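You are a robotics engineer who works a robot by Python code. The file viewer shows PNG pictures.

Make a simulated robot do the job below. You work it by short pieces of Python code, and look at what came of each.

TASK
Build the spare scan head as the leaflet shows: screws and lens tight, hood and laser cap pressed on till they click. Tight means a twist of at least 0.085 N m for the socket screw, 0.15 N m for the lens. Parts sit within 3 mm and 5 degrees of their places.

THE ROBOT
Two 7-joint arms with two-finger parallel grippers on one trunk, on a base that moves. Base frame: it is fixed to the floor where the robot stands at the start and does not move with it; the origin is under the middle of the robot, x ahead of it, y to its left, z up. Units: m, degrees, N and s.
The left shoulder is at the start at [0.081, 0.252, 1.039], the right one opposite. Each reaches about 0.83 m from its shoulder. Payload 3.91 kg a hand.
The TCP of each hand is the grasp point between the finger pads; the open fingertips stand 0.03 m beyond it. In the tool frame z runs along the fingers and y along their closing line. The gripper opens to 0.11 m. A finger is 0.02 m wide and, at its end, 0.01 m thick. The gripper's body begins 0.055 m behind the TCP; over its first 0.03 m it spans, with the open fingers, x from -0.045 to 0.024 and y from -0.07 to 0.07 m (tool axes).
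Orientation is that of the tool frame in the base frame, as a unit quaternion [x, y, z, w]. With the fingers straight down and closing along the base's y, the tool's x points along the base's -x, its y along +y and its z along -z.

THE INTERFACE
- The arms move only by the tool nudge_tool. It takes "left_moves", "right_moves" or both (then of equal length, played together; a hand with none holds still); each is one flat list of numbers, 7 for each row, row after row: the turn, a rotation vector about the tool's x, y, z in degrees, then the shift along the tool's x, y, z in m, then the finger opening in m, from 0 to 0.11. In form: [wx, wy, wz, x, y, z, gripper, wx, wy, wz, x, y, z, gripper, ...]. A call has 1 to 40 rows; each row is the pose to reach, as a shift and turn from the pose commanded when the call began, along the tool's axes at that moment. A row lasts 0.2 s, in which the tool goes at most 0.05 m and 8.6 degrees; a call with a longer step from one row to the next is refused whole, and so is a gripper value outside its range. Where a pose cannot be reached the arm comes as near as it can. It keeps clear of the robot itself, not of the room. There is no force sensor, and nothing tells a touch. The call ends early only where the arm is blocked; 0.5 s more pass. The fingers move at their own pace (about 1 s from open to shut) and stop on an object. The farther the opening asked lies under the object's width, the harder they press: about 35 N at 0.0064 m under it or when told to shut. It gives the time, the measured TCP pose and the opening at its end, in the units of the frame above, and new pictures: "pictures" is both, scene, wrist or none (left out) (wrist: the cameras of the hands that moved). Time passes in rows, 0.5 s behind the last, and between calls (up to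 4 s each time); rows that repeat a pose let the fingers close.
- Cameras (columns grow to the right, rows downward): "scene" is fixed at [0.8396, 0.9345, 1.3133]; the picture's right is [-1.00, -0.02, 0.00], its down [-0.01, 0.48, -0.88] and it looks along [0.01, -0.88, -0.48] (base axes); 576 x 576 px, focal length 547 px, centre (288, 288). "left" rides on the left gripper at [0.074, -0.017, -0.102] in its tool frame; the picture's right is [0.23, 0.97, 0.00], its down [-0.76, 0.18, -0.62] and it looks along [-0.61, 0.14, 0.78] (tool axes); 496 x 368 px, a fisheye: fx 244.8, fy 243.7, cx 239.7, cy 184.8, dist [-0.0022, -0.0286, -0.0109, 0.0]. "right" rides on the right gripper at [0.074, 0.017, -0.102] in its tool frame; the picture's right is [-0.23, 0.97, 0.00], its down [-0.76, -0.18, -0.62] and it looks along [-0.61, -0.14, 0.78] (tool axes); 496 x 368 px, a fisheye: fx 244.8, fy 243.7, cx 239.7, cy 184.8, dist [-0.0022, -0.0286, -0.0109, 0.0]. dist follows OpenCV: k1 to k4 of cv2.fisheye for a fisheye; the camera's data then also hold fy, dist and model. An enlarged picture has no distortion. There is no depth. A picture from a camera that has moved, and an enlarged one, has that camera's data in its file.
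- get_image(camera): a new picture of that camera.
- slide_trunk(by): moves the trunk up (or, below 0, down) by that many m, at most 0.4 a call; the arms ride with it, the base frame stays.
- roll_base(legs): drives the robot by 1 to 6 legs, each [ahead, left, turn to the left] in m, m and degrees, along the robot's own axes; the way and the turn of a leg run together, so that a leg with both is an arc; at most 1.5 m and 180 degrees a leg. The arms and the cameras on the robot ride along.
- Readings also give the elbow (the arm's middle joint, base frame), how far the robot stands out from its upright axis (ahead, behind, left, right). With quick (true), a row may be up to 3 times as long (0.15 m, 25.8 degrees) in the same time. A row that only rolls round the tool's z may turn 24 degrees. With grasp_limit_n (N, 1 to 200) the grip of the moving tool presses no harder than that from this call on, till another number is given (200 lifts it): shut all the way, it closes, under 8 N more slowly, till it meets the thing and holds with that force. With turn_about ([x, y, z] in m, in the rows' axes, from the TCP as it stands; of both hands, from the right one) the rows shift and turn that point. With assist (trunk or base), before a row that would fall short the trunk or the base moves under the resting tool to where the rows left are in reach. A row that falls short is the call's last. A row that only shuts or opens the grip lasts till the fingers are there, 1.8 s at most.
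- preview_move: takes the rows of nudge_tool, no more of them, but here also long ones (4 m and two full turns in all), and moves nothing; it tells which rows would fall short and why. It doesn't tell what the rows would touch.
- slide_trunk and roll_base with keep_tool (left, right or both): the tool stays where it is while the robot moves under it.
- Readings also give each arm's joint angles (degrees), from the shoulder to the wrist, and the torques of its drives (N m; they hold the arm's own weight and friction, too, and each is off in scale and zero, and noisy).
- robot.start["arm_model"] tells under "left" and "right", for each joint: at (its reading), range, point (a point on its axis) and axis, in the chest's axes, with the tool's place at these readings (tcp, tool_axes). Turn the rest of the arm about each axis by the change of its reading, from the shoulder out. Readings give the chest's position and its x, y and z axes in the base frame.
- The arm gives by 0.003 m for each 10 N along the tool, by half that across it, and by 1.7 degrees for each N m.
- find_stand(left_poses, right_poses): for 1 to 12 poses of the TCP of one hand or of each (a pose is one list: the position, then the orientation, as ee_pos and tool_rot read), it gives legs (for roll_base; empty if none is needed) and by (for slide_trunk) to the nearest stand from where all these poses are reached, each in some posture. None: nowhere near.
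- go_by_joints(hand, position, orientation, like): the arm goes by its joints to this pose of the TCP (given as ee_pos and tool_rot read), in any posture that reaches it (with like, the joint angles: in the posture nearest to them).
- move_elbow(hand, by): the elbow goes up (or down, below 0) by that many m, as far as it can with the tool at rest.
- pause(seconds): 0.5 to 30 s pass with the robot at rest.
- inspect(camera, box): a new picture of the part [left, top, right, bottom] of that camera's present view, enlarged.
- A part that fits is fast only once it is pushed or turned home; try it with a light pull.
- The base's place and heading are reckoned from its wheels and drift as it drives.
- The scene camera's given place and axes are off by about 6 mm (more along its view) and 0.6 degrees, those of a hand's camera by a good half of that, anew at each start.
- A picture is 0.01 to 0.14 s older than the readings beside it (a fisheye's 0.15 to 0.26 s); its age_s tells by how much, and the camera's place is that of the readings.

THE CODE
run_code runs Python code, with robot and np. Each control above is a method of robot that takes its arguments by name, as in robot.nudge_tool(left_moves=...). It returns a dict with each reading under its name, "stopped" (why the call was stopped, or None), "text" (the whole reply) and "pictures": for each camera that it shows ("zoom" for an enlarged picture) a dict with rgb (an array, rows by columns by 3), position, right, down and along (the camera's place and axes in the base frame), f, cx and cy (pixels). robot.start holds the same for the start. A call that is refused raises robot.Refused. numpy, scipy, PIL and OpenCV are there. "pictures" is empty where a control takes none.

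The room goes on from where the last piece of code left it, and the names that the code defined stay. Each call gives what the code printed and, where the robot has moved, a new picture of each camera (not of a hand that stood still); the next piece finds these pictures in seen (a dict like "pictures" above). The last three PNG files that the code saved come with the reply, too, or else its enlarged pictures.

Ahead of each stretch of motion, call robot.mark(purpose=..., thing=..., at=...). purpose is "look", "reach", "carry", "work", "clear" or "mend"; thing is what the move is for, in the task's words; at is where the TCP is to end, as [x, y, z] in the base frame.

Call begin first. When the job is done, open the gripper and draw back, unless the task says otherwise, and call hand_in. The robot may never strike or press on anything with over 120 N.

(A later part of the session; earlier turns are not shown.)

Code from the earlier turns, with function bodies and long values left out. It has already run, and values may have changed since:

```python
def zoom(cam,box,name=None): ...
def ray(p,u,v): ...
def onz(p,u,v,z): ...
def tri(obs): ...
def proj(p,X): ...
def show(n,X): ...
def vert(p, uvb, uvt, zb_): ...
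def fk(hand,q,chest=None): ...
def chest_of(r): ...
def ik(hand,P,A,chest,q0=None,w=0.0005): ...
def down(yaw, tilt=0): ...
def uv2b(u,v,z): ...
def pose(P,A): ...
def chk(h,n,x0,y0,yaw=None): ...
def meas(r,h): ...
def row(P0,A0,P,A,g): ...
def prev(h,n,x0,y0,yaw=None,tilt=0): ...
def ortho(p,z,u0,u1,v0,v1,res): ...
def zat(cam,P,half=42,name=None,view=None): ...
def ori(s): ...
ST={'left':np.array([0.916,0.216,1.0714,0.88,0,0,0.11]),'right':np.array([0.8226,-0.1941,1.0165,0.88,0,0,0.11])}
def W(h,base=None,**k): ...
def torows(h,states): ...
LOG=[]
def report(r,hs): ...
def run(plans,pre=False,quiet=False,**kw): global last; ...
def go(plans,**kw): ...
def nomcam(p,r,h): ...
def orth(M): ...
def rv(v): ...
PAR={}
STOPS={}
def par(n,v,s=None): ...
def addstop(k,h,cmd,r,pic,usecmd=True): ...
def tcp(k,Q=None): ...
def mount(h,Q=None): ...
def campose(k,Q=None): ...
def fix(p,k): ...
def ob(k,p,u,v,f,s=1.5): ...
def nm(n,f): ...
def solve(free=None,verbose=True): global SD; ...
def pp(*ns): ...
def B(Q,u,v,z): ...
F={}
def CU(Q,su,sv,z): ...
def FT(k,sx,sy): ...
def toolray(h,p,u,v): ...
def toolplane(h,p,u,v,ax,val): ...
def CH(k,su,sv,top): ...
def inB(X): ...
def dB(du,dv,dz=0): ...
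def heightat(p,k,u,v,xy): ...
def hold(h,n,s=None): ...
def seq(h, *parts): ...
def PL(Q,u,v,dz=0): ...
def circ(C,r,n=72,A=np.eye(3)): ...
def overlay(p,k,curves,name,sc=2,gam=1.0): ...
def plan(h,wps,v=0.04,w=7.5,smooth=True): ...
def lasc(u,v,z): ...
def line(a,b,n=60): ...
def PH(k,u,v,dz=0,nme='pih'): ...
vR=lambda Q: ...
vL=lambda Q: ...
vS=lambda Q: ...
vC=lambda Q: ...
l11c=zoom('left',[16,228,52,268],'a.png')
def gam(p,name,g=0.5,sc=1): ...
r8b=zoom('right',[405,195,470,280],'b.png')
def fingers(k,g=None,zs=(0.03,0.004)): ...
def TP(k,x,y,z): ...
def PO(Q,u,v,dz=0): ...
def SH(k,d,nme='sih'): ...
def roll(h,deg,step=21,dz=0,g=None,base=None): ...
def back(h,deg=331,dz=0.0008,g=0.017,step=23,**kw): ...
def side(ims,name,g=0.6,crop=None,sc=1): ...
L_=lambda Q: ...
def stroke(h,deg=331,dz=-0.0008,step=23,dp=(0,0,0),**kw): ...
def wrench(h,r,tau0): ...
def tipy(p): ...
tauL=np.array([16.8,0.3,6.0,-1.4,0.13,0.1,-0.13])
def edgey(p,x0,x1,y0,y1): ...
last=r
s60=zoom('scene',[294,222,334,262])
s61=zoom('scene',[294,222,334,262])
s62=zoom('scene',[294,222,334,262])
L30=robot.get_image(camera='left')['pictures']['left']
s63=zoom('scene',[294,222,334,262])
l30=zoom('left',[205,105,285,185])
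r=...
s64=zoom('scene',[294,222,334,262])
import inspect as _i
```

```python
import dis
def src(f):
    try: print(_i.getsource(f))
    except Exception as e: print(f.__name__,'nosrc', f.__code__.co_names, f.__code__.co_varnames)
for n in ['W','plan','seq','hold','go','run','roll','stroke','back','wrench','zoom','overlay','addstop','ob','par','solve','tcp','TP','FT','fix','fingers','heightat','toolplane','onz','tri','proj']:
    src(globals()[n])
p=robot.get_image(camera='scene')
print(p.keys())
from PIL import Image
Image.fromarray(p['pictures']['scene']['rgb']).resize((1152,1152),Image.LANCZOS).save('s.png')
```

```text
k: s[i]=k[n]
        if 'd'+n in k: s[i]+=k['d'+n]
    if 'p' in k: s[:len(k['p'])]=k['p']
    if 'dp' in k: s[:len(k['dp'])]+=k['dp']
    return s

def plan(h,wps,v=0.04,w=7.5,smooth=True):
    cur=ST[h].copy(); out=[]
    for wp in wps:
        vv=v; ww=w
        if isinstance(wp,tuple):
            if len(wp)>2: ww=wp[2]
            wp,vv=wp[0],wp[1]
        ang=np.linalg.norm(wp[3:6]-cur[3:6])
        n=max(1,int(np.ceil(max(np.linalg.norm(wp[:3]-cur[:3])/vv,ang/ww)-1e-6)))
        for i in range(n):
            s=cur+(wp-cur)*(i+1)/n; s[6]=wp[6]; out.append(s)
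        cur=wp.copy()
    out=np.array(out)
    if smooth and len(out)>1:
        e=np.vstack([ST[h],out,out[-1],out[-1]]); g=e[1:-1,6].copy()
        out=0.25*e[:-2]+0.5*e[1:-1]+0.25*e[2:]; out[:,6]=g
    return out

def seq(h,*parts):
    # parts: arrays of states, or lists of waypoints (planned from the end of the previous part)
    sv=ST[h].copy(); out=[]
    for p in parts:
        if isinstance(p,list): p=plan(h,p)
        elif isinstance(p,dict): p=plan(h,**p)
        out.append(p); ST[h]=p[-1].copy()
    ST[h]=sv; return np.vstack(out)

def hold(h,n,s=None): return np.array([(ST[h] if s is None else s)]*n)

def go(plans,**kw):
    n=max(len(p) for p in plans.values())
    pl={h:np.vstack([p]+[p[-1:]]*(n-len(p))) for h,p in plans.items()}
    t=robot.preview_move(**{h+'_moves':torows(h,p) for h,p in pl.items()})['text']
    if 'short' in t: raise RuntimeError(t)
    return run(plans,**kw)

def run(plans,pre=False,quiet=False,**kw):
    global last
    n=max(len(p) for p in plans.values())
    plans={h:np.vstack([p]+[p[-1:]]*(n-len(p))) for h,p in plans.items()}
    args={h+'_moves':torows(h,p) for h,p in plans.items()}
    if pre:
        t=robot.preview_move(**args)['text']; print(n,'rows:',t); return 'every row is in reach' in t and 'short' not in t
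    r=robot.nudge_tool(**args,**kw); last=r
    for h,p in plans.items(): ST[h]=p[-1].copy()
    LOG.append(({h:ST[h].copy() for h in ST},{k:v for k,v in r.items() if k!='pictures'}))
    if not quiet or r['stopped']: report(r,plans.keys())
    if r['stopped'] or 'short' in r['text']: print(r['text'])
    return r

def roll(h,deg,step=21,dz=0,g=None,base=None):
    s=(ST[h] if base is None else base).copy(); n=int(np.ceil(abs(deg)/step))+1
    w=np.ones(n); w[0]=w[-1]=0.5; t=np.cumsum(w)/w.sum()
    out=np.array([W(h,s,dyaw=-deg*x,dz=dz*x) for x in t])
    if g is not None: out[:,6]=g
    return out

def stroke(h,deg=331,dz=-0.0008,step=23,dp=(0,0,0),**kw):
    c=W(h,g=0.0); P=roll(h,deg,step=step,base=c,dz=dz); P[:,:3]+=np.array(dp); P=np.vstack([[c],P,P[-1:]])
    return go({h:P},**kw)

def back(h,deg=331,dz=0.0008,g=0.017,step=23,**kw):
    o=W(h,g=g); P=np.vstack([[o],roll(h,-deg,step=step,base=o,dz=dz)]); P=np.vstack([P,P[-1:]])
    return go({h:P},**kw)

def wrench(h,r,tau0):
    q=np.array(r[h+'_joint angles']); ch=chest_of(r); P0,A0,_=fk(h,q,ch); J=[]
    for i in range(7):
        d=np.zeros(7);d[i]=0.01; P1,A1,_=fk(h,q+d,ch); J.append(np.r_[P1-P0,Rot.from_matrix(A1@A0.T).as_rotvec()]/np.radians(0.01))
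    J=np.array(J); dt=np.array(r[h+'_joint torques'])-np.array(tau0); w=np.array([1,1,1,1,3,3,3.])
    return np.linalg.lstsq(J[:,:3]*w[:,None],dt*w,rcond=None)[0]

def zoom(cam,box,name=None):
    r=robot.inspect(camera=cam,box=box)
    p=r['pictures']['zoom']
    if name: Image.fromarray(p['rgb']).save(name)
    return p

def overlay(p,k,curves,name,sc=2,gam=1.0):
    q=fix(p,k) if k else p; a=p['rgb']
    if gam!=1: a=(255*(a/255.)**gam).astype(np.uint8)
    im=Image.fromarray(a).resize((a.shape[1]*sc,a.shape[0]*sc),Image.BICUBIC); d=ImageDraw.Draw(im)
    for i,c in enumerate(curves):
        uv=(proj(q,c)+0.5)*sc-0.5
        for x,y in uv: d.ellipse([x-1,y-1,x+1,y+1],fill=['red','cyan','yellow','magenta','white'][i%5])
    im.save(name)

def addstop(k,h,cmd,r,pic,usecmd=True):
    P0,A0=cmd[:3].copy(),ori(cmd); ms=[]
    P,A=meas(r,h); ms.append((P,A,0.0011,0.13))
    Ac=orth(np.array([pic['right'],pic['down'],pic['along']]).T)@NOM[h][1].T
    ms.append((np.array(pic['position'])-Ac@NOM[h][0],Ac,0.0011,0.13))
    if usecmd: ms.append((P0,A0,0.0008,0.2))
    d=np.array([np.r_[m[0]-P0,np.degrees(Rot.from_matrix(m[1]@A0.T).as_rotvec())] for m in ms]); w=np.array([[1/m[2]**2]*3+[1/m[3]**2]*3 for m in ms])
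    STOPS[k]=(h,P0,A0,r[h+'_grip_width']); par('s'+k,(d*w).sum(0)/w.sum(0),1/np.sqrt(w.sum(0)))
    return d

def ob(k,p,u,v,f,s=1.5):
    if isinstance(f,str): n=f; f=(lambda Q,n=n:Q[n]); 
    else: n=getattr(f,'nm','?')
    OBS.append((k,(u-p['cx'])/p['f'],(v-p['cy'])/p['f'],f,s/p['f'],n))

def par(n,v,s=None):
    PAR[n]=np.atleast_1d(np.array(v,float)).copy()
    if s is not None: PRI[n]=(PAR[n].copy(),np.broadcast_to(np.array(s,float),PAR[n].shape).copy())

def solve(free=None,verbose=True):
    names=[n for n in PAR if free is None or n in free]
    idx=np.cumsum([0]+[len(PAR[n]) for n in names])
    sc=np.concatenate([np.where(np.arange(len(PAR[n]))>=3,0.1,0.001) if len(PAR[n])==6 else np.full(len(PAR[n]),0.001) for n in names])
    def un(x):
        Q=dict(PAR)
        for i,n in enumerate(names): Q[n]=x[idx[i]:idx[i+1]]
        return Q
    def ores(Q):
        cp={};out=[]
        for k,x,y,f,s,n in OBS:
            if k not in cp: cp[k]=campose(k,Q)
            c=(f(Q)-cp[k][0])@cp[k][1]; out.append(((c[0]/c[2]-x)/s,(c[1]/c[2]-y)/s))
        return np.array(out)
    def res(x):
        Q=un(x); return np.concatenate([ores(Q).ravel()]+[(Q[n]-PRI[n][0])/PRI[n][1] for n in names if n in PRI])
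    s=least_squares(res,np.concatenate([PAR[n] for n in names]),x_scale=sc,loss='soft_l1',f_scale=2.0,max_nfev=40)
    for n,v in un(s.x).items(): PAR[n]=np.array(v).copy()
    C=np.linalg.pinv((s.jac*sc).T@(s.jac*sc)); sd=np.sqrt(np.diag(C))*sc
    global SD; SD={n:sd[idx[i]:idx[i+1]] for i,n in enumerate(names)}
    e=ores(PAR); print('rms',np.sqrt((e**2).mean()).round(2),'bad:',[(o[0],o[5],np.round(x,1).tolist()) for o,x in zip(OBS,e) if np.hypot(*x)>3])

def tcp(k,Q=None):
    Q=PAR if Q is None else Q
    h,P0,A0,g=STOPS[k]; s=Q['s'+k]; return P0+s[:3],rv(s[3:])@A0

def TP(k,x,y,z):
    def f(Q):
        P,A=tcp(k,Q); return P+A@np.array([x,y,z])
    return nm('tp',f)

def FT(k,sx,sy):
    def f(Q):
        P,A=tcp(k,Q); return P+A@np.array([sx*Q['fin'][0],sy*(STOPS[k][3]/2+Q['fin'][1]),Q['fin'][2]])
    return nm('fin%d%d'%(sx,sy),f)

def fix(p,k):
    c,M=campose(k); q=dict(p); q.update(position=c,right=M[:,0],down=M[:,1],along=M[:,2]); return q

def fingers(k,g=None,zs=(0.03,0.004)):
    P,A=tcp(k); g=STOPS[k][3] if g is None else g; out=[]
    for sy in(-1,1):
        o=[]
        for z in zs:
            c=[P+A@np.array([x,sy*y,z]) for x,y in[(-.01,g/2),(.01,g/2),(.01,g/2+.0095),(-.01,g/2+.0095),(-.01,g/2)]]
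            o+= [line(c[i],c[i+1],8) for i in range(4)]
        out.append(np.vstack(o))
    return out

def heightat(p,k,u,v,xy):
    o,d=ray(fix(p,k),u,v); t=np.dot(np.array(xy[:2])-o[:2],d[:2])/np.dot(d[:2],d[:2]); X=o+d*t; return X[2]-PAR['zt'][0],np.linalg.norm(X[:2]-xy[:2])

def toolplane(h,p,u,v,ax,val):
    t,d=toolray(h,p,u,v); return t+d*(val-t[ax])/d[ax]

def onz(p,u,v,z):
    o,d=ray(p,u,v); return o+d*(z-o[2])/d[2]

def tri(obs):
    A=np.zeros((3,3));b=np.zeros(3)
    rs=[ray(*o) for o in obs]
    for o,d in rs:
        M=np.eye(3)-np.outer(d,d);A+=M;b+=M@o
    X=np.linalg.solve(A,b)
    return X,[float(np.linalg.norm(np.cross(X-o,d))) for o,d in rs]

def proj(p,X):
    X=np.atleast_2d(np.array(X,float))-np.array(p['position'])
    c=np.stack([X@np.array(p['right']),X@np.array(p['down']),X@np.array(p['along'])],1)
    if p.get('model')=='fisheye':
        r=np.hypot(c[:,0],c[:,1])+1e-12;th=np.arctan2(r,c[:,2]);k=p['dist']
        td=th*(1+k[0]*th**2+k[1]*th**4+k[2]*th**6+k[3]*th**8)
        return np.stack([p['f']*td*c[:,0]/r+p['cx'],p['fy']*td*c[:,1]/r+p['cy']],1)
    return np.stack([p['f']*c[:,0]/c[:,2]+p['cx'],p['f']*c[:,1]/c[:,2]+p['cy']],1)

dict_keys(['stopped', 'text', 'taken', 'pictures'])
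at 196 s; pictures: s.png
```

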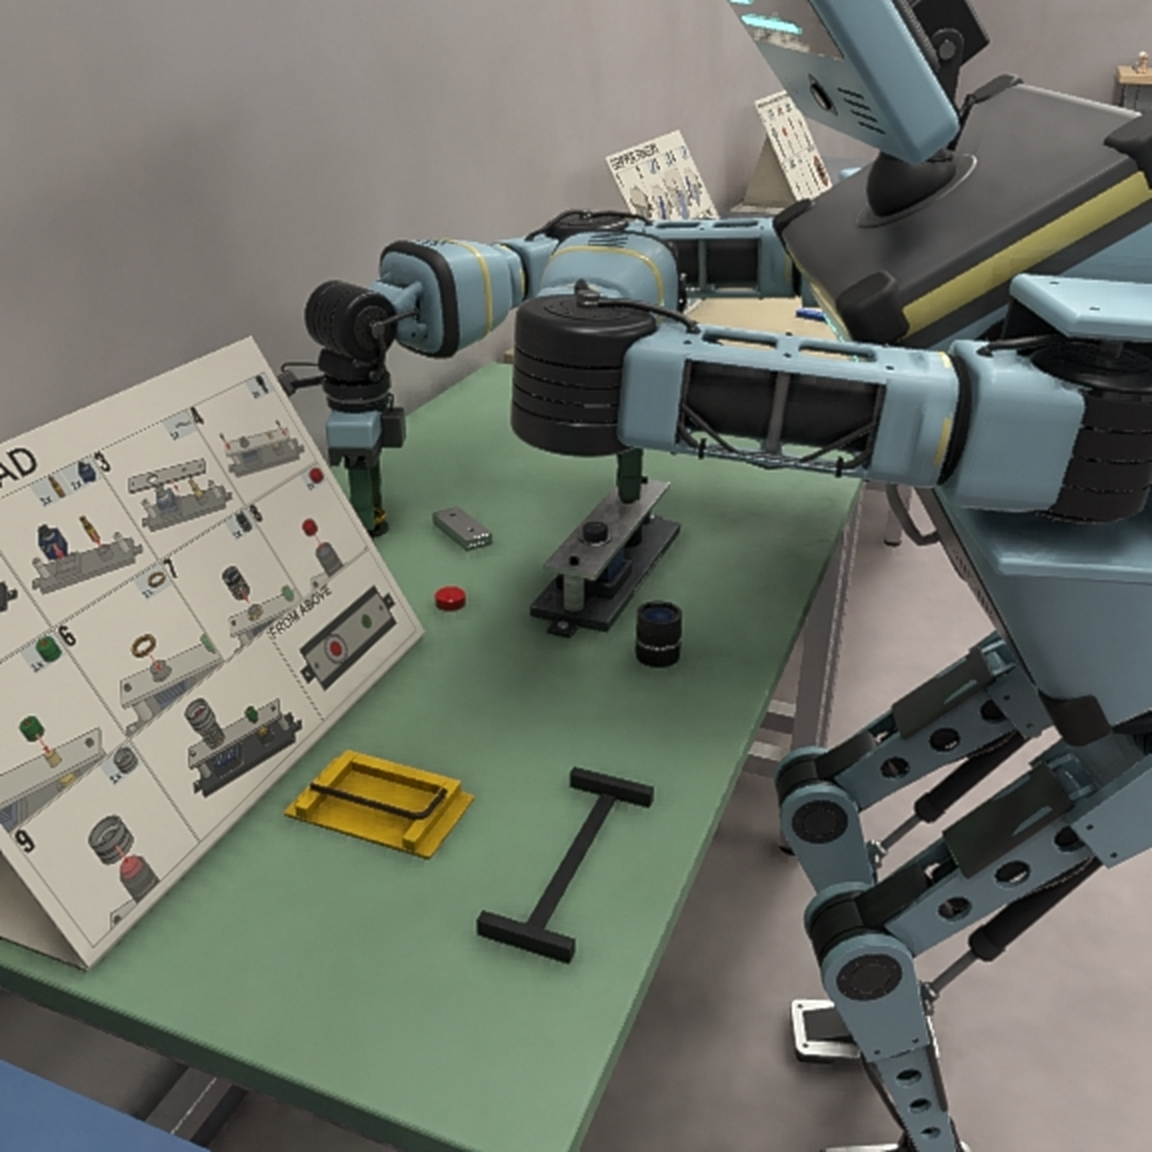

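```python
print([k for k in LOG[-1][1].keys()])
seenp=set()
for st,r in LOG:
    key=tuple(np.round(st['left'][:2],2))
    if key in seenp: continue
    seenp.add(key)
    print(np.round(st['left'],3), np.round(r['left_elbow'],3) if 'left_elbow' in r else None, np.round(r['left_joint angles'],0))
print(last['text'])
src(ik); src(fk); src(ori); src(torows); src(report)
```

```text
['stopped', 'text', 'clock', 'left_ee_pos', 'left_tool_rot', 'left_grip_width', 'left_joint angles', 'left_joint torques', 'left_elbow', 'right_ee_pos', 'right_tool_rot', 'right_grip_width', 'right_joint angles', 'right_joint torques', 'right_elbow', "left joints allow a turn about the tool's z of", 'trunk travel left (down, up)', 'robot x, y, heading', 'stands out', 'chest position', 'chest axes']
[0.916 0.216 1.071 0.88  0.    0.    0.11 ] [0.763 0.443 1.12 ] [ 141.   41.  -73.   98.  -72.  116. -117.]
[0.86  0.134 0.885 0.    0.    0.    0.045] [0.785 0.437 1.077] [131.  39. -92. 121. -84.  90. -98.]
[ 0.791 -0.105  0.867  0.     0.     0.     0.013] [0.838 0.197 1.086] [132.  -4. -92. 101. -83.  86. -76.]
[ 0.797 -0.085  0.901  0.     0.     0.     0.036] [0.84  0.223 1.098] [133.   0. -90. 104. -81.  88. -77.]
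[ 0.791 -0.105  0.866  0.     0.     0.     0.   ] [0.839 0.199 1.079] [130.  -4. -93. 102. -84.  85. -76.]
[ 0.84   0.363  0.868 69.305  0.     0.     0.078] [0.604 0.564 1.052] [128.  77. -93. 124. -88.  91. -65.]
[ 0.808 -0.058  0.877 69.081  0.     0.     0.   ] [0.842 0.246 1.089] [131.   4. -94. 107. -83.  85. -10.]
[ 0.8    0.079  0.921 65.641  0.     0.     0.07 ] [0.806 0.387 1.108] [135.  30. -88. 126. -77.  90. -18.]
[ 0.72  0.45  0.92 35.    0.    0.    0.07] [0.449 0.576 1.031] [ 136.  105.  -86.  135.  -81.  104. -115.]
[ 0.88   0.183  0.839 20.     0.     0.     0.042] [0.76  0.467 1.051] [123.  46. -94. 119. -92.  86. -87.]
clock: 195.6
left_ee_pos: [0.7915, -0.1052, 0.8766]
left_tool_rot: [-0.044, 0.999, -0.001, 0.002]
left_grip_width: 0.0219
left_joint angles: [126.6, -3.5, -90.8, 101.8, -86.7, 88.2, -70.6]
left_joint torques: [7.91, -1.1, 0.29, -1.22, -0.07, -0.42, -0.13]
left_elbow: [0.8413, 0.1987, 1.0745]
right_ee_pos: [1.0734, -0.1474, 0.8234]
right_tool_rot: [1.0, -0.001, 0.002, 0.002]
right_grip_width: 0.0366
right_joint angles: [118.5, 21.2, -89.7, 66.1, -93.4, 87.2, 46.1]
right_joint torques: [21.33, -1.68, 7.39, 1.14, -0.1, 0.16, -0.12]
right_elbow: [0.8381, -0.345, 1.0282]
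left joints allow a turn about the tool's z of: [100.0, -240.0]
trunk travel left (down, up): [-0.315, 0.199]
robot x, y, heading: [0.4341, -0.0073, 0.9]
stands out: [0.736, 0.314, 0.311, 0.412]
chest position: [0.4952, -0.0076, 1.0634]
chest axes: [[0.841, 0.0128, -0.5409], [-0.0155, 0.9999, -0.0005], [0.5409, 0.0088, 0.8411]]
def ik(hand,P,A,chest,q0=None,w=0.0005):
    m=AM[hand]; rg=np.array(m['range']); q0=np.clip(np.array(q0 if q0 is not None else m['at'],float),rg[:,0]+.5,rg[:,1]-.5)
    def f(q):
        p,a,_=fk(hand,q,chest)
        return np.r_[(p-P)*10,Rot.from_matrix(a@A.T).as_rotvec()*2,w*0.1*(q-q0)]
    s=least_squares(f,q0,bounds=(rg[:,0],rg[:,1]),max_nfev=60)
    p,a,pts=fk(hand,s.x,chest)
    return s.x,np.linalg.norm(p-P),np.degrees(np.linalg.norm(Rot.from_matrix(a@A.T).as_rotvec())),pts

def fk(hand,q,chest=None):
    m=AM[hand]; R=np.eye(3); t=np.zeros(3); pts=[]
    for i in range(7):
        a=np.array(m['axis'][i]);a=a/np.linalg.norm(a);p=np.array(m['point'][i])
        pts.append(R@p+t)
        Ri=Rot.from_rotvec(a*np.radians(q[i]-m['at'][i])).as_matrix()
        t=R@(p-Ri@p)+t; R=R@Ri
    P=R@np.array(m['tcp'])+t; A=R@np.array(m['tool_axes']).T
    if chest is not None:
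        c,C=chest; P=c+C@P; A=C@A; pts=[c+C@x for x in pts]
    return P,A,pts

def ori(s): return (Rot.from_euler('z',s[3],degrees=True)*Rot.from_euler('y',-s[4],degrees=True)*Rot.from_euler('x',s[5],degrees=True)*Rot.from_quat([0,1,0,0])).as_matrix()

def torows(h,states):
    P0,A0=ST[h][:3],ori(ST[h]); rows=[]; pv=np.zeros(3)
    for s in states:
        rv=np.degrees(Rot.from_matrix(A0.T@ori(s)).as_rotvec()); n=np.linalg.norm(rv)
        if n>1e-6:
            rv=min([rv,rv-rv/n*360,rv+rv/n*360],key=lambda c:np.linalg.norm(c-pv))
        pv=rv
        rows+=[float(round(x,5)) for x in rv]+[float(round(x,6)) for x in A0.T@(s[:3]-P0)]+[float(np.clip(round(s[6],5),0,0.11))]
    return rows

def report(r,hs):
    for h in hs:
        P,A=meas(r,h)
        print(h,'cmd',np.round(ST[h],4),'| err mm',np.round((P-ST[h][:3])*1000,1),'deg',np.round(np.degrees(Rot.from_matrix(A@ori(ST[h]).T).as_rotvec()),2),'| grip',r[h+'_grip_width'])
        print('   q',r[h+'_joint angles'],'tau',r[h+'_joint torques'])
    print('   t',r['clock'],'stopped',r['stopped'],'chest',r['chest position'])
at 196 s; pictures: none, as the robot has not moved
```

```python
robot.mark(purpose='clear',thing='laser cap',at=[0.7909,-0.1052,0.915])
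L=np.array([W('left',z=0.870),W('left',z=0.873),W('left',z=0.8745),W('left',z=0.8745,g=0.04)])
L=seq('left',L,[(W('left',z=0.885,g=0.04),0.008),(W('left',z=0.915,g=0.04),0.02)])
Rr=seq('right',hold('right',3),[(W('right',dz=0.012),0.005),(W('right',dz=0.04),0.02)])
L=np.vstack([L,L[-1:]])
print(len(L),len(Rr))
r=go({'left':L,'right':Rr})
pS=zoom('scene',[255,215,351,311],'a.png')
pl=zoom('left',[150,130,330,310],'b.png')
pr=zoom('right',[150,130,330,310],'c.png')
```

```text
10 9
left cmd [ 0.7909 -0.1052  0.915   5.      0.      0.      0.04  ] | err mm [0.8 1.6 0.5] deg [-0.1  -0.23  0.04] | grip 0.04
   q [130.1, -3.2, -87.4, 101.3, -82.5, 90.7, -71.1] tau [16.31, 0.34, 5.8, -2.3, 0.19, 0.09, -0.15]
right cmd [   1.0723   -0.1454    0.8625 -180.        0.        0.        0.    ] | err mm [ 0.4 -0.7  2.1] deg [-0.11 -0.23 -0.11] | grip 0.0366
   q [121.7, 21.2, -88.2, 66.6, -91.7, 90.9, 46.4] tau [21.42, -1.76, 7.17, 1.28, -0.1, 0.16, -0.13]
   t 197.9 stopped None chest [0.4948, -0.0069, 1.0652]
at 198 s; pictures: scene, right, left, a.png, b.png, c.png
```

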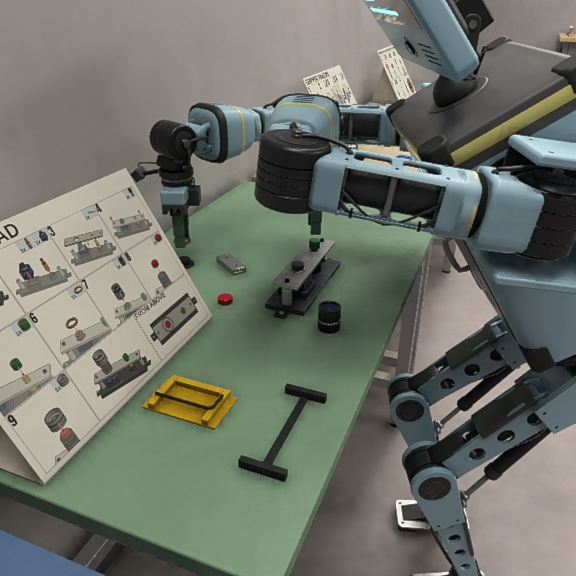

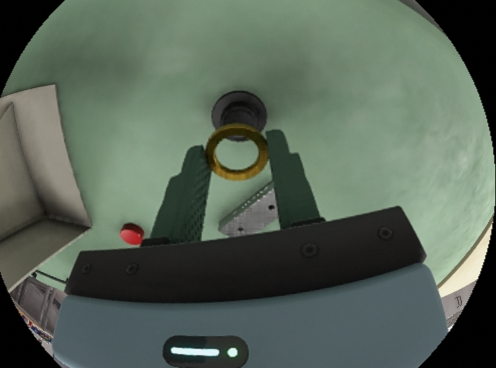

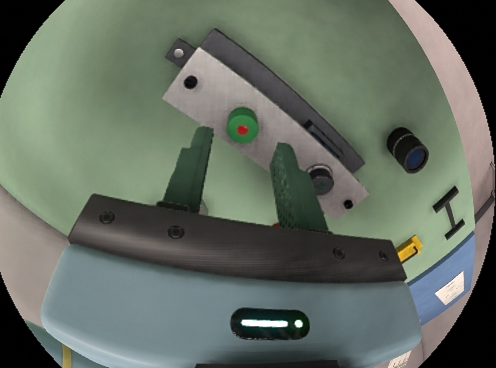

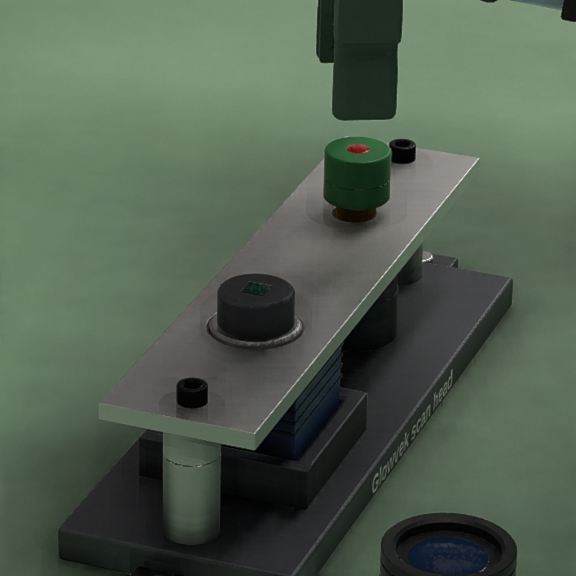

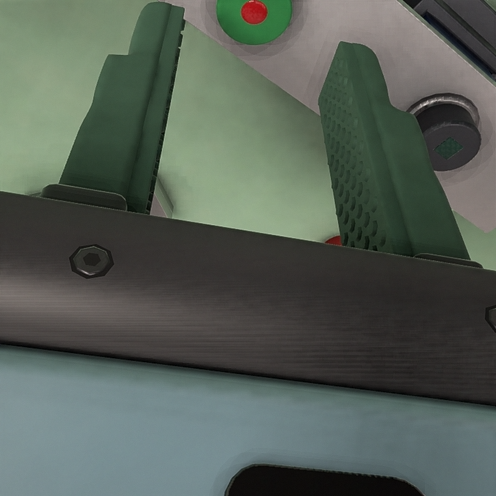

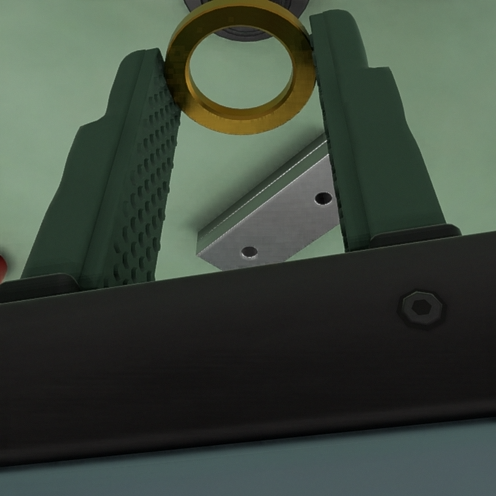

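```python
z1=zoom('scene',[85,340,161,416],'a.png')
z2=zoom('scene',[100,275,160,335],'b.png')
pr=zoom('right',[195,105,285,195],'c.png')
pS=zoom('scene',[294,222,334,262])
Image.fromarray(pS['rgb']).save('d.png')
side([z1,z2],'a.png',g=0.8)
```

```text
at 198 s; pictures: c.png, d.png, a.png
```

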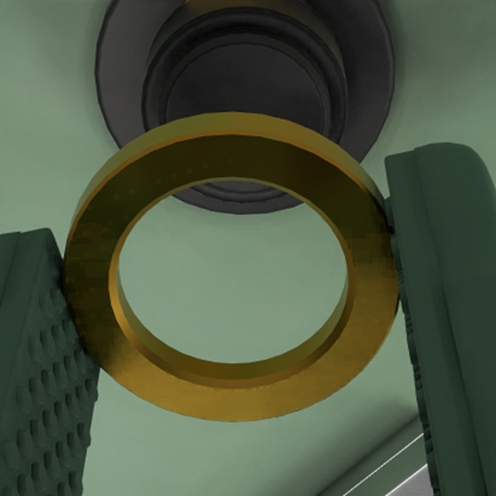

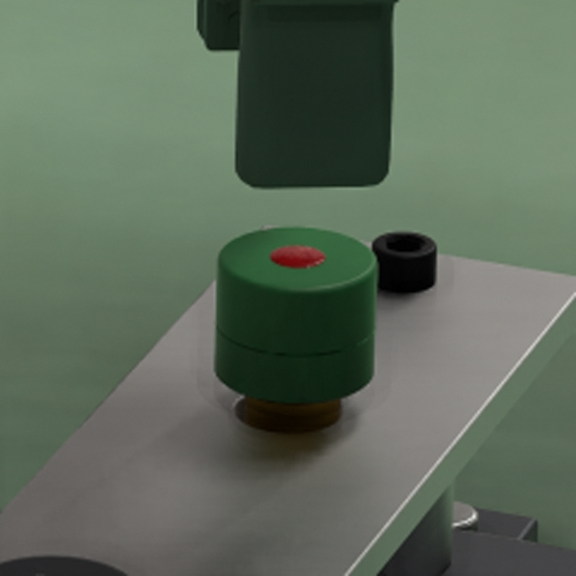

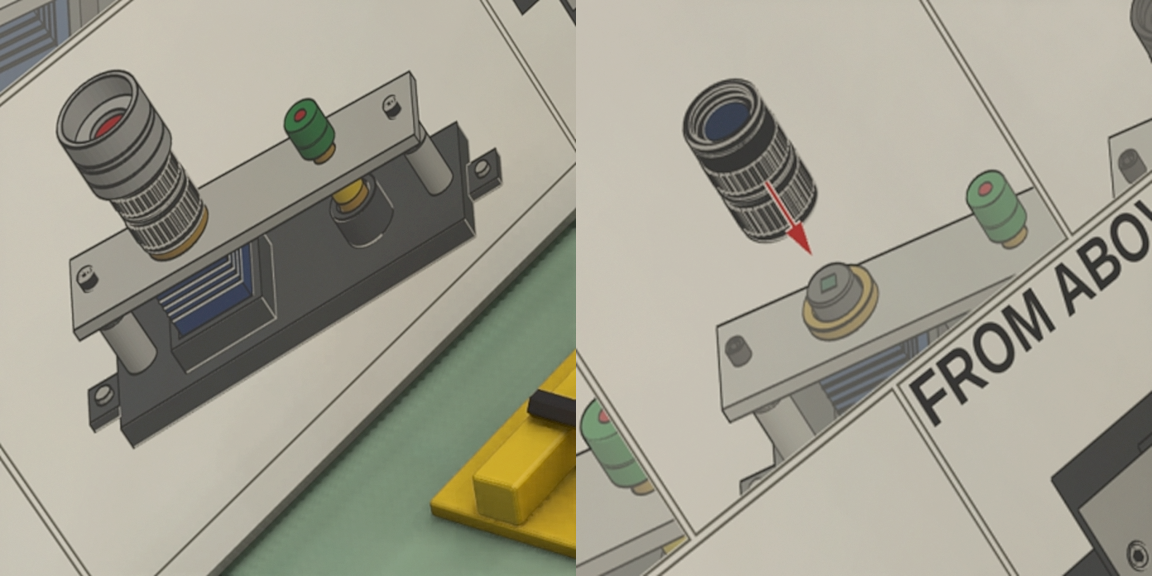

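```python
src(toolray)
from scipy.optimize import least_squares
def fitcirc_tool(h,p,sets,z0,r0,fixr=None):
    # sets: list of (pts, dz, ridx); circle centre (x,y,z) in tool frame, radii
    def res(x):
        out=[]
        for pts,dz,ri in sets:
            for u,v in pts:
                X=toolplane(h,p,u,v,2,x[2]+dz); out.append((np.hypot(X[0]-x[0],X[1]-x[1])-x[3+ri])*1000)
        if fixr is not None: out.append((x[3]-fixr)*1e4)
        else: out.append((x[2]-z0)*1e4)
        return out
    s=least_squares(res,np.r_[0,0,z0,r0],x_scale=0.001); return s.x*1000,np.round(s.fun,2)
outer=[(232,133),(66,270),(235,421),(398,270),(130,170),(340,168),(120,384),(340,382)]
inner=[(228,177),(109,285),(354,270),(235,387),(150,208),(315,205)]
print(fitcirc_tool('right',pr,[(outer,0,0),(inner,0,1)],0.025,[0.019,0.0135],fixr=0.019))
print(fitcirc_tool('right',pr,[(outer,0,0),(inner,0,1),([(232,112)],0.005,0),([(235,363)],0.005,1)],0.025,[0.019,0.0135]))
print(F['camin'](PAR), B(PAR,0,0.045,0.0714))
```

```text
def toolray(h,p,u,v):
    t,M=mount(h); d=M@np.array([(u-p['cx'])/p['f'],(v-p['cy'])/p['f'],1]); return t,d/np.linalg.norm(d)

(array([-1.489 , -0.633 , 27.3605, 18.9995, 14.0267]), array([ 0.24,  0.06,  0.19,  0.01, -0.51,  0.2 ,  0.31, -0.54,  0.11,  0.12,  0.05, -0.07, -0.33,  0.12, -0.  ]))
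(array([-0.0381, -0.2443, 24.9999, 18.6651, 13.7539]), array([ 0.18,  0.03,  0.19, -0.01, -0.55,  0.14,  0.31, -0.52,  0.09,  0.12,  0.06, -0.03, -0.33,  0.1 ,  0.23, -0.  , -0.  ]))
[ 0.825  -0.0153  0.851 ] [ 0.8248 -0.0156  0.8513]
at 198 s; pictures: none, as the robot has not moved
```

```python
L=plan('left',[(W('left',p=[0.75,0.29,0.92],yaw=100,g=0.06),0.04)])
Rr=seq('right',hold('right',3),[(W('right',p=[0.86,-0.034,0.897]),0.035),(W('right',p=[0.825,-0.0153,0.8865]),0.015)])
Rr=np.vstack([Rr,Rr[-1:]])
print(len(L),len(Rr))
ok=run({'left':L,'right':Rr},pre=True)
if ok:
    robot.mark(purpose='carry',thing='spacer ring',at=[0.825,-0.0153,0.8865])
    r=go({'left':L,'right':Rr})
    pS=zoom('scene',[272,240,322,290],'a.png')
    pr=zoom('right',[185,95,295,205],'b.png')
    prw=zoom('right',[100,30,380,310],'c.png')
```

```text
14 15
15 rows: left hand would fall short: row 12, 13 (row 12: joint 4 at its end (1 is at the shoulder); short by 0.011 m and 2.0 degrees; the last pose is in reach with the trunk moved by -0.05 m; with assist the robot looks for a place from which the rows are in reach)
at 198 s; pictures: scene
```

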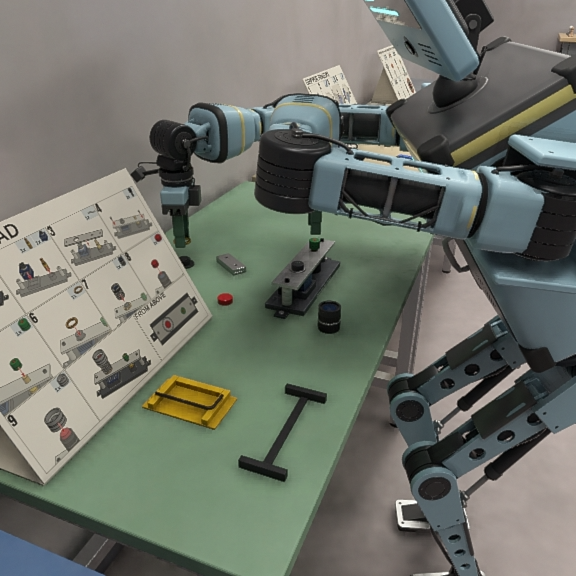

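```python
ch=chest_of(last); q0=np.array(last['left_joint angles'])
cS=campose('S')[0]; neck=F['camin'](PAR)
def los_clear(pts,P):
    segs=[(pts[0],pts[3]),(pts[3],pts[5]),(pts[5],P+np.array([0,0,0.06]))]
    ts=np.linspace(0,1,200)[:,None]; Ls=neck+(cS-neck)*ts
    return [np.round(np.min(np.linalg.norm((a+(b-a)*np.linspace(0,1,40)[:,None])[:,None]-Ls[None],axis=2)),3) for a,b in segs]
for pos in [(0.765,0.29,0.91),(0.77,0.25,0.90),(0.755,0.33,0.90),(0.76,0.17,0.90),(0.75,0.12,0.89),(0.74,0.36,0.9)]:
    s=W('left',p=pos,yaw=100,g=0.06)
    t=robot.preview_move(left_moves=torows('left',plan('left',[W('left',p=[0.78,0.05,0.92],yaw=45),s])))['text']
    q,e,ea,pts=ik('left',s[:3],ori(s),ch,q0=[135,60,-88,130,-80,95,-20])
    print(pos,t[:90],np.round(q),np.round(pts[3],3),np.round(pts[5],3),los_clear(pts,s[:3]))
print(pts[0],pts[1])
```

```text
(0.765, 0.29, 0.91) every row is in reach [133.  75. -90. 142. -81.  94. -13.] [0.618 0.56  1.075] [0.765 0.29  1.1  ] [np.float64(0.216), np.float64(0.107), np.float64(0.062)]
(0.77, 0.25, 0.9) every row is in reach [131.  66. -91. 142. -82.  91.  -5.] [0.664 0.54  1.078] [0.77 0.25 1.09] [np.float64(0.168), np.float64(0.105), np.float64(0.056)]
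(0.755, 0.33, 0.9) every row is in reach [132.  84. -91. 142. -83.  94. -22.] [0.568 0.574 1.064] [0.755 0.33  1.09 ] [np.float64(0.269), np.float64(0.096), np.float64(0.072)]
(0.76, 0.17, 0.9) every row is in reach [131.  48. -91. 142. -82.  89.  13.] [0.745 0.478 1.091] [0.76 0.17 1.09] [np.float64(0.083), np.float64(0.082), np.float64(0.068)]
(0.75, 0.12, 0.89) every row is in reach [130.  37. -91. 140. -84.  88.  22.] [0.786 0.426 1.09 ] [0.75 0.12 1.08] [np.float64(0.046), np.float64(0.046), np.float64(0.081)]
(0.74, 0.36, 0.9) left hand would fall short: row 11, 12, 13, 14 (row 11: joint 4 at its end (1 is at the sh [132.  91. -91. 143. -83.  95. -29.] [0.525 0.579 1.058] [0.74 0.36 1.09] [np.float64(0.308), np.float64(0.1), np.float64(0.087)]
[0.5088 0.1753 1.0544] [0.5077 0.2453 1.0544]
at 198 s; pictures: scene
```

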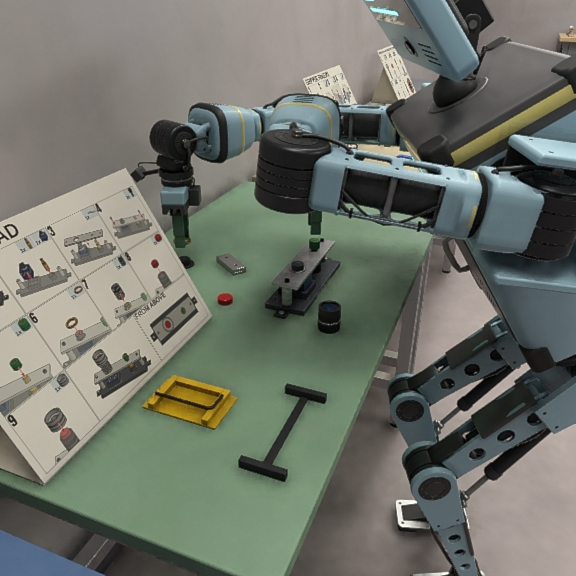

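```python
L=plan('left',[(W('left',p=[0.775,0.10,0.925],yaw=75,g=0.06),0.035,8),(W('left',p=[0.762,0.18,0.925],yaw=140,g=0.06),0.03,8)])
Rr=seq('right',hold('right',4),[(W('right',p=[0.86,-0.034,0.897]),0.028),(W('right',p=[0.825,-0.0153,0.8865]),0.012)])
Rr=np.vstack([Rr,Rr[-1:]])
print(len(L),len(Rr))
ok=run({'left':L,'right':Rr},pre=True)
if ok:
    robot.mark(purpose='carry',thing='spacer ring',at=[0.825,-0.0153,0.8865])
    r=go({'left':L,'right':Rr})
    pS=zoom('scene',[272,240,322,290],'a.png')
    pr=zoom('right',[185,95,295,205],'b.png')
    prw=zoom('right',[100,30,380,310],'c.png')
```

```text
19 19
19 rows: every row is in reach
left cmd [  0.762   0.18    0.925 140.      0.      0.      0.06 ] | err mm [ 2.7 -0.6  1.4] deg [0.04 0.11 0.01] | grip 0.0599
   q [140.0, 50.5, -92.5, 140.9, -74.8, 88.3, 49.1] tau [12.42, -1.12, 4.53, -2.85, 0.12, 0.11, -0.12]
right cmd [   0.825    -0.0153    0.8865 -180.        0.        0.        0.    ] | err mm [ 1.9  0.3 -1.5] deg [-0.11 -0.23 -0.11] | grip 0.0366
   q [123.7, 17.0, -86.3, 115.1, -87.9, 93.4, 99.2] tau [16.29, -0.83, 8.08, 0.6, -0.18, 0.09, -0.16]
   t 202.3 stopped None chest [0.4967, -0.0069, 1.0605]
at 202 s; pictures: scene, right, left, a.png, b.png, c.png
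```

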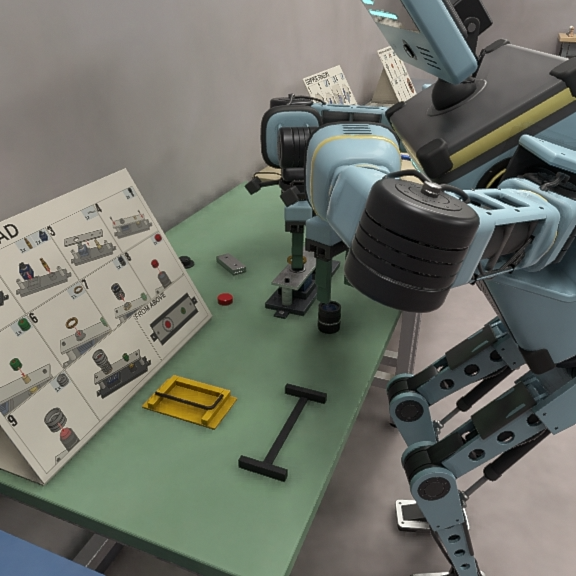

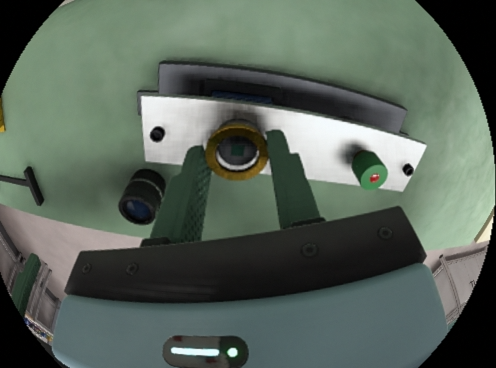

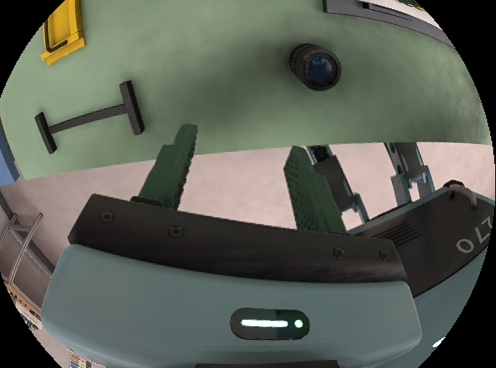

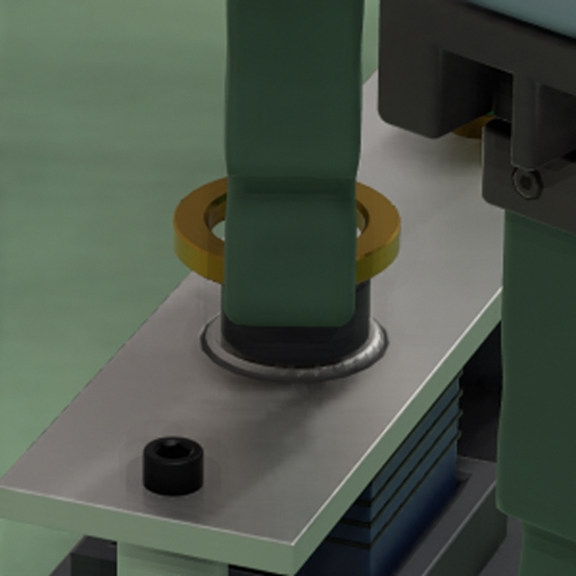

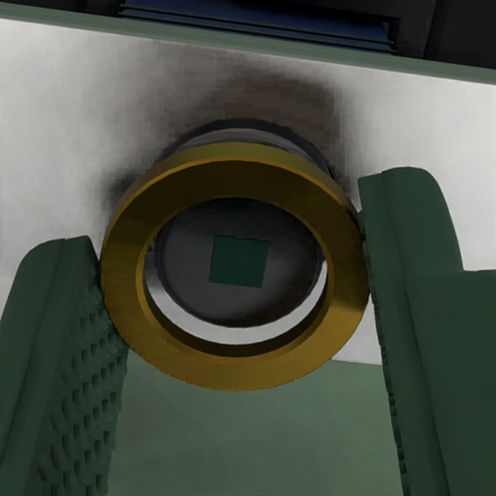

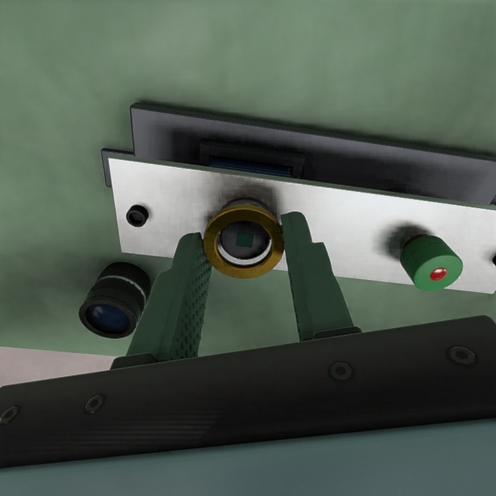

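```python
for z in [0.032,0.034,0.036,0.038]:
    print(z,np.round(toolplane('right',pr,237.5,261,2,z)*1000,2))
addstop('Rg1','right',ST['right'],last,pr)
ob('Rg1',pr,237.5,261,F['camin'],1.5)
for n,(u,v) in {'poLF':(106,152),'poLN':(120,252)}.items(): print(n,proj(fix(prw,'Rg1'),F[n](PAR)),(u,v))
for n in ['poRF','poRN','poL','poR','camin']: print(n,proj(fix(prw,'Rg1'),F[n](PAR)))
pz=zoom('right',[125,75,205,185],'a.png')
pz2=zoom('right',[345,120,445,220],'b.png')
plz=zoom('left',[275,25,355,105],'c.png')
```

```text
0.032 [-0.43 -0.13 32.  ]
0.034 [-1.57 -0.43 34.  ]
0.036 [-2.72 -0.74 36.  ]
0.038 [-3.86 -1.04 38.  ]
poLF [[108.8239 155.3636]] (106, 152)
poLN [[121.7333 249.5885]] (120, 252)
poRF [[553.4784 216.642 ]]
poRN [[491.6249 291.9857]]
poL [[139.3188 210.1287]]
poR [[500.6507 255.3208]]
camin [[245.1823 237.7533]]
at 202 s; pictures: a.png, b.png, c.png
```

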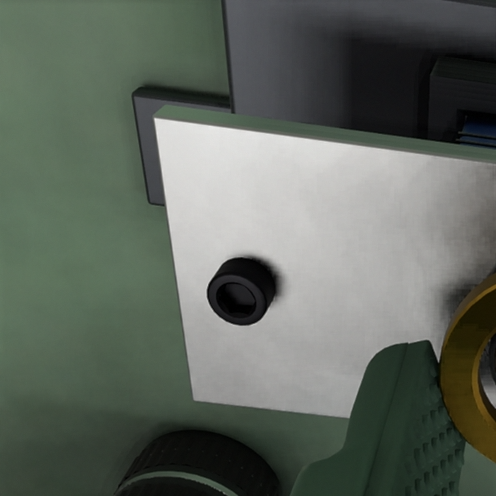

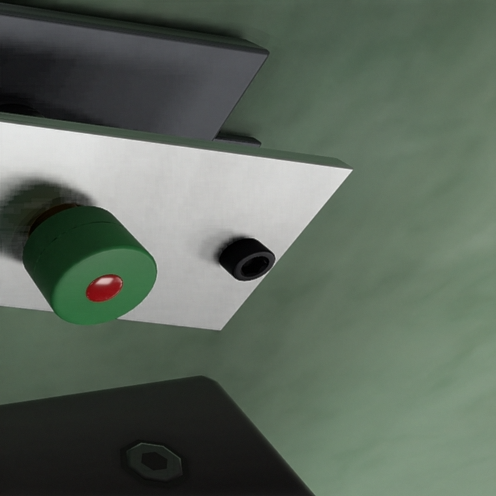

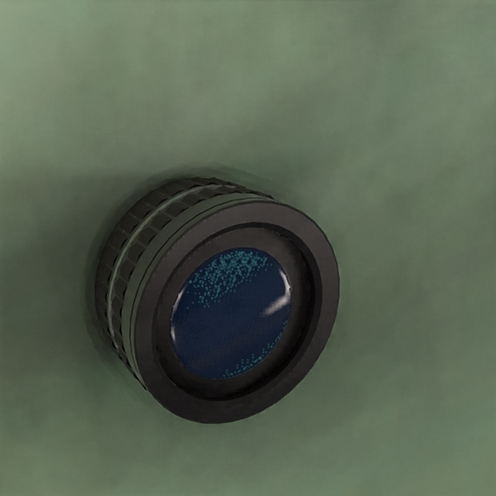

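```python
ob('Rg1',pz,154,118,F['poLF'],1.5); ob('Rg1',pz,193,401,F['poLN'],1.5); ob('Rg1',pz2,353,169,F['poRF'],1.5); ob('Rg1',pz2,221,330,F['poRN'],1.5)
solve(free=['sRg1']); print(np.round(tcp('Rg1')[0],4))
addstop('Lw','left',ST['left'],last,plz)
robot.mark(purpose='carry',thing='spacer ring',at=[0.8233,-0.0153,0.8703])
tau0=last['right_joint torques']
P=np.array([W('right',p=[0.8233,-0.0153,z]) for z in [0.8858,0.884,0.881,0.878,0.875,0.8725,0.871,0.8703,0.8703]])
r=go({'right':P})
print(wrench('right',r,tau0))
pS=zoom('scene',[272,240,322,290],'a.png')
pr=zoom('right',[185,95,295,205],'b.png')
```

```text
rms 0.58 bad: [('L10', 'pih', [0.3, 3.1]), ('L11', 'filt', [1.0, 2.9]), ('S', 'tp', [-2.3, -2.8])]
[ 0.8264 -0.0154  0.8845]
right cmd [   0.8233   -0.0153    0.8703 -180.        0.        0.        0.    ] | err mm [ 0.6 -0.4 -1. ] deg [-0.11 -0.23 -0.11] | grip 0.0366
   q [122.3, 17.0, -87.6, 115.7, -89.8, 92.4, 99.6] tau [15.32, -0.92, 7.55, 0.83, -0.13, 0.09, -0.15]
   t 204.2 stopped None chest [0.4967, -0.0069, 1.0605]
[-0.417   0.0319 -2.2249]
at 204 s; pictures: scene, right, a.png, b.png
```

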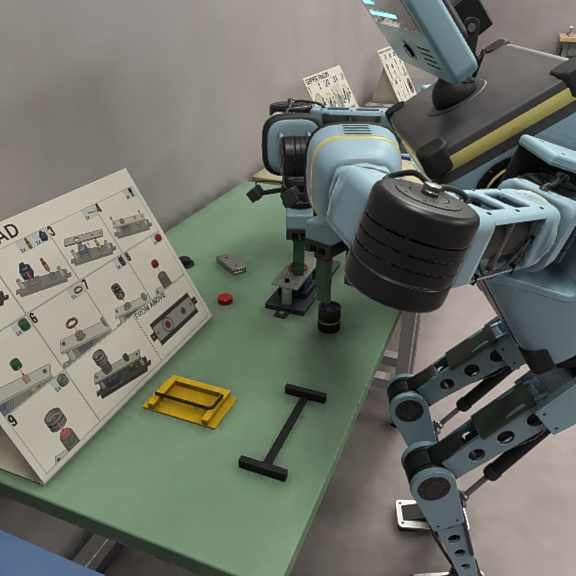

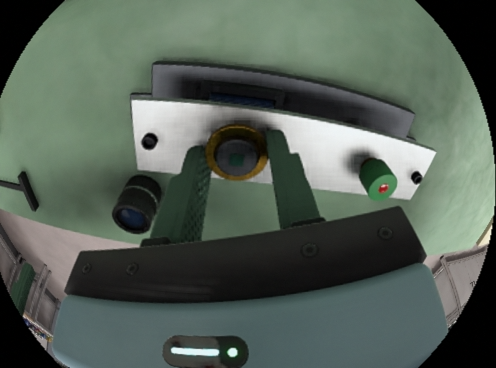

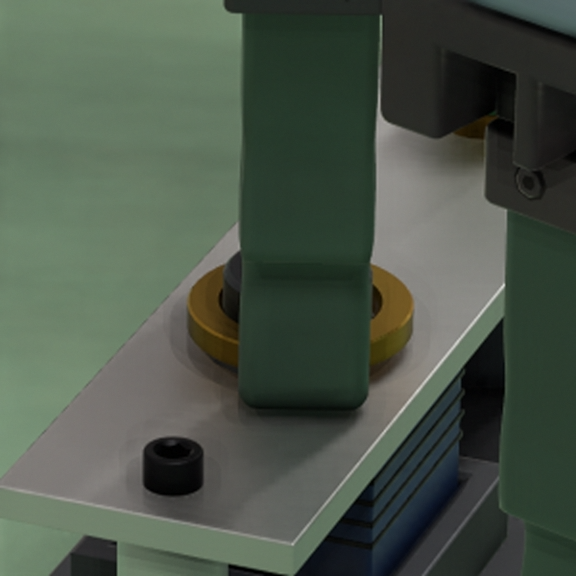

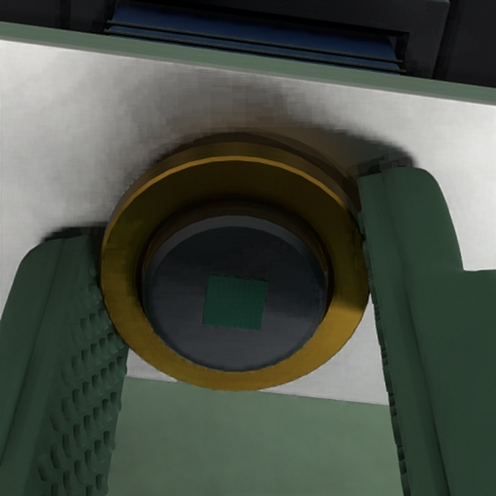

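```python
side([r8b,l11c],'a.png',g=0.8)
print(tri([(fix(r8b,'R8'),217,280),(fix(l11c,'L11'),224,254)]))
print(STOPS['R8'][1],STOPS['L11'][1],campose('R8')[0],campose('L11')[0])
z1=zoom('scene',[135,230,195,300]); z2=zoom('scene',[25,395,95,465])
side([z1,z2],'b.png',g=0.8)
# lens measurements from the left camera
top=[(222,423),(339,280),(136,350),(255,202),(160,258),(300,218),(303,380),(165,402)]
inner=[(158,345),(322,280),(256,223),(222,401),(185,260),(295,365)]
q=fix(plz,'Lw')
for z in [0.822,0.8245,0.827]:
    for pts in (top,inner):
        X=np.array([onz(q,u,v,z) for u,v in pts])
        s=least_squares(lambda x:np.hypot(X[:,0]-x[0],X[:,1]-x[1])-x[2],[0.77,0.1,0.02]); print(z,np.round(s.x,4),np.round(s.fun*1000,2))
```

```text
(array([2.8706, 0.9718, 0.2206]), [0.0006137067023282069, 0.0006137067023282618])
[ 0.9574 -0.1203  0.8523] [ 0.8084 -0.0581  0.8769] [ 0.8876 -0.0884  0.9504] [ 0.8002 -0.1375  0.983 ]
0.822 [0.7667 0.1005 0.0199] [ 0.12  0.12  0.05  0.13  0.48 -0.64  0.33 -0.58]
0.822 [0.767  0.0997 0.0162] [ 0.04 -0.04 -0.11 -0.18  0.1   0.18]
0.8245 [0.7675 0.101  0.0197] [ 0.12  0.12  0.05  0.13  0.48 -0.63  0.33 -0.58]
0.8245 [0.7678 0.1002 0.016 ] [ 0.04 -0.04 -0.11 -0.18  0.1   0.18]
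0.827 [0.7683 0.1015 0.0194] [ 0.12  0.11  0.05  0.13  0.47 -0.63  0.32 -0.57]
0.827 [0.7686 0.1008 0.0158] [ 0.04 -0.04 -0.11 -0.17  0.1   0.18]
at 204 s; pictures: a.png, b.png
```

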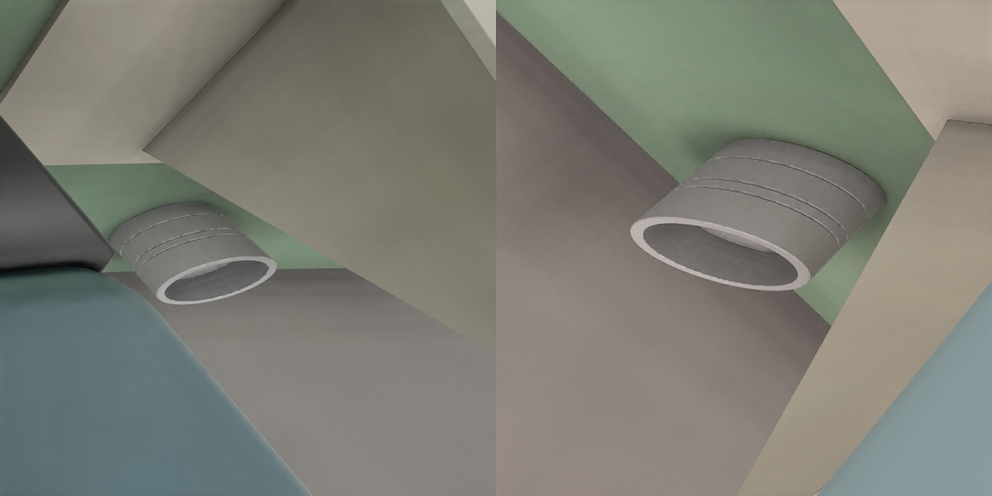

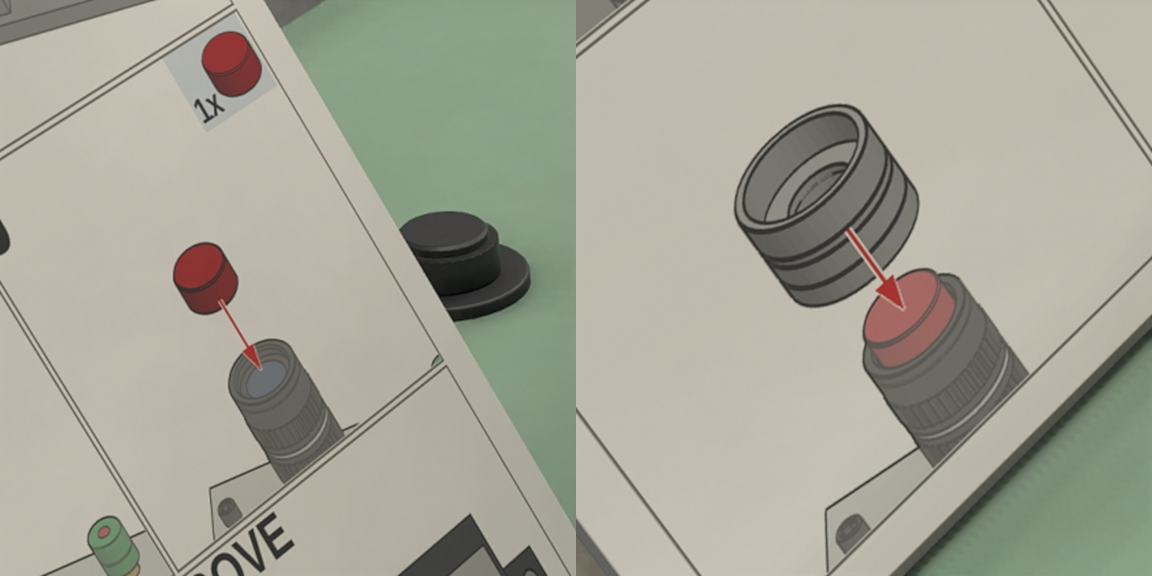

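```python
robot.mark(purpose='clear',thing='spacer ring',at=[0.8238,-0.0153,0.897])
P=np.array([W('right',p=[0.8238,-0.0153,0.869]),W('right',p=[0.8238,-0.0153,0.869],g=0.05)])
P=seq('right',P,[(W('right',p=[0.8238,-0.0153,0.897],g=0.05),0.015)])
r=go({'right':P})
pS=zoom('scene',[272,240,322,290],'a.png')
pr=zoom('right',[185,75,295,185],'b.png')
```

```text
right cmd [   0.8238   -0.0153    0.897  -180.        0.        0.        0.05  ] | err mm [1.4 0.  0. ] deg [-0.11 -0.23 -0.11] | grip 0.05
   q [125.0, 16.8, -85.7, 115.0, -86.3, 93.7, 99.4] tau [16.25, -0.75, 7.9, 0.19, -0.02, 0.3, -0.28]
   t 205.9 stopped None chest [0.4956, -0.008, 1.0608]
at 206 s; pictures: scene, right, a.png, b.png
```

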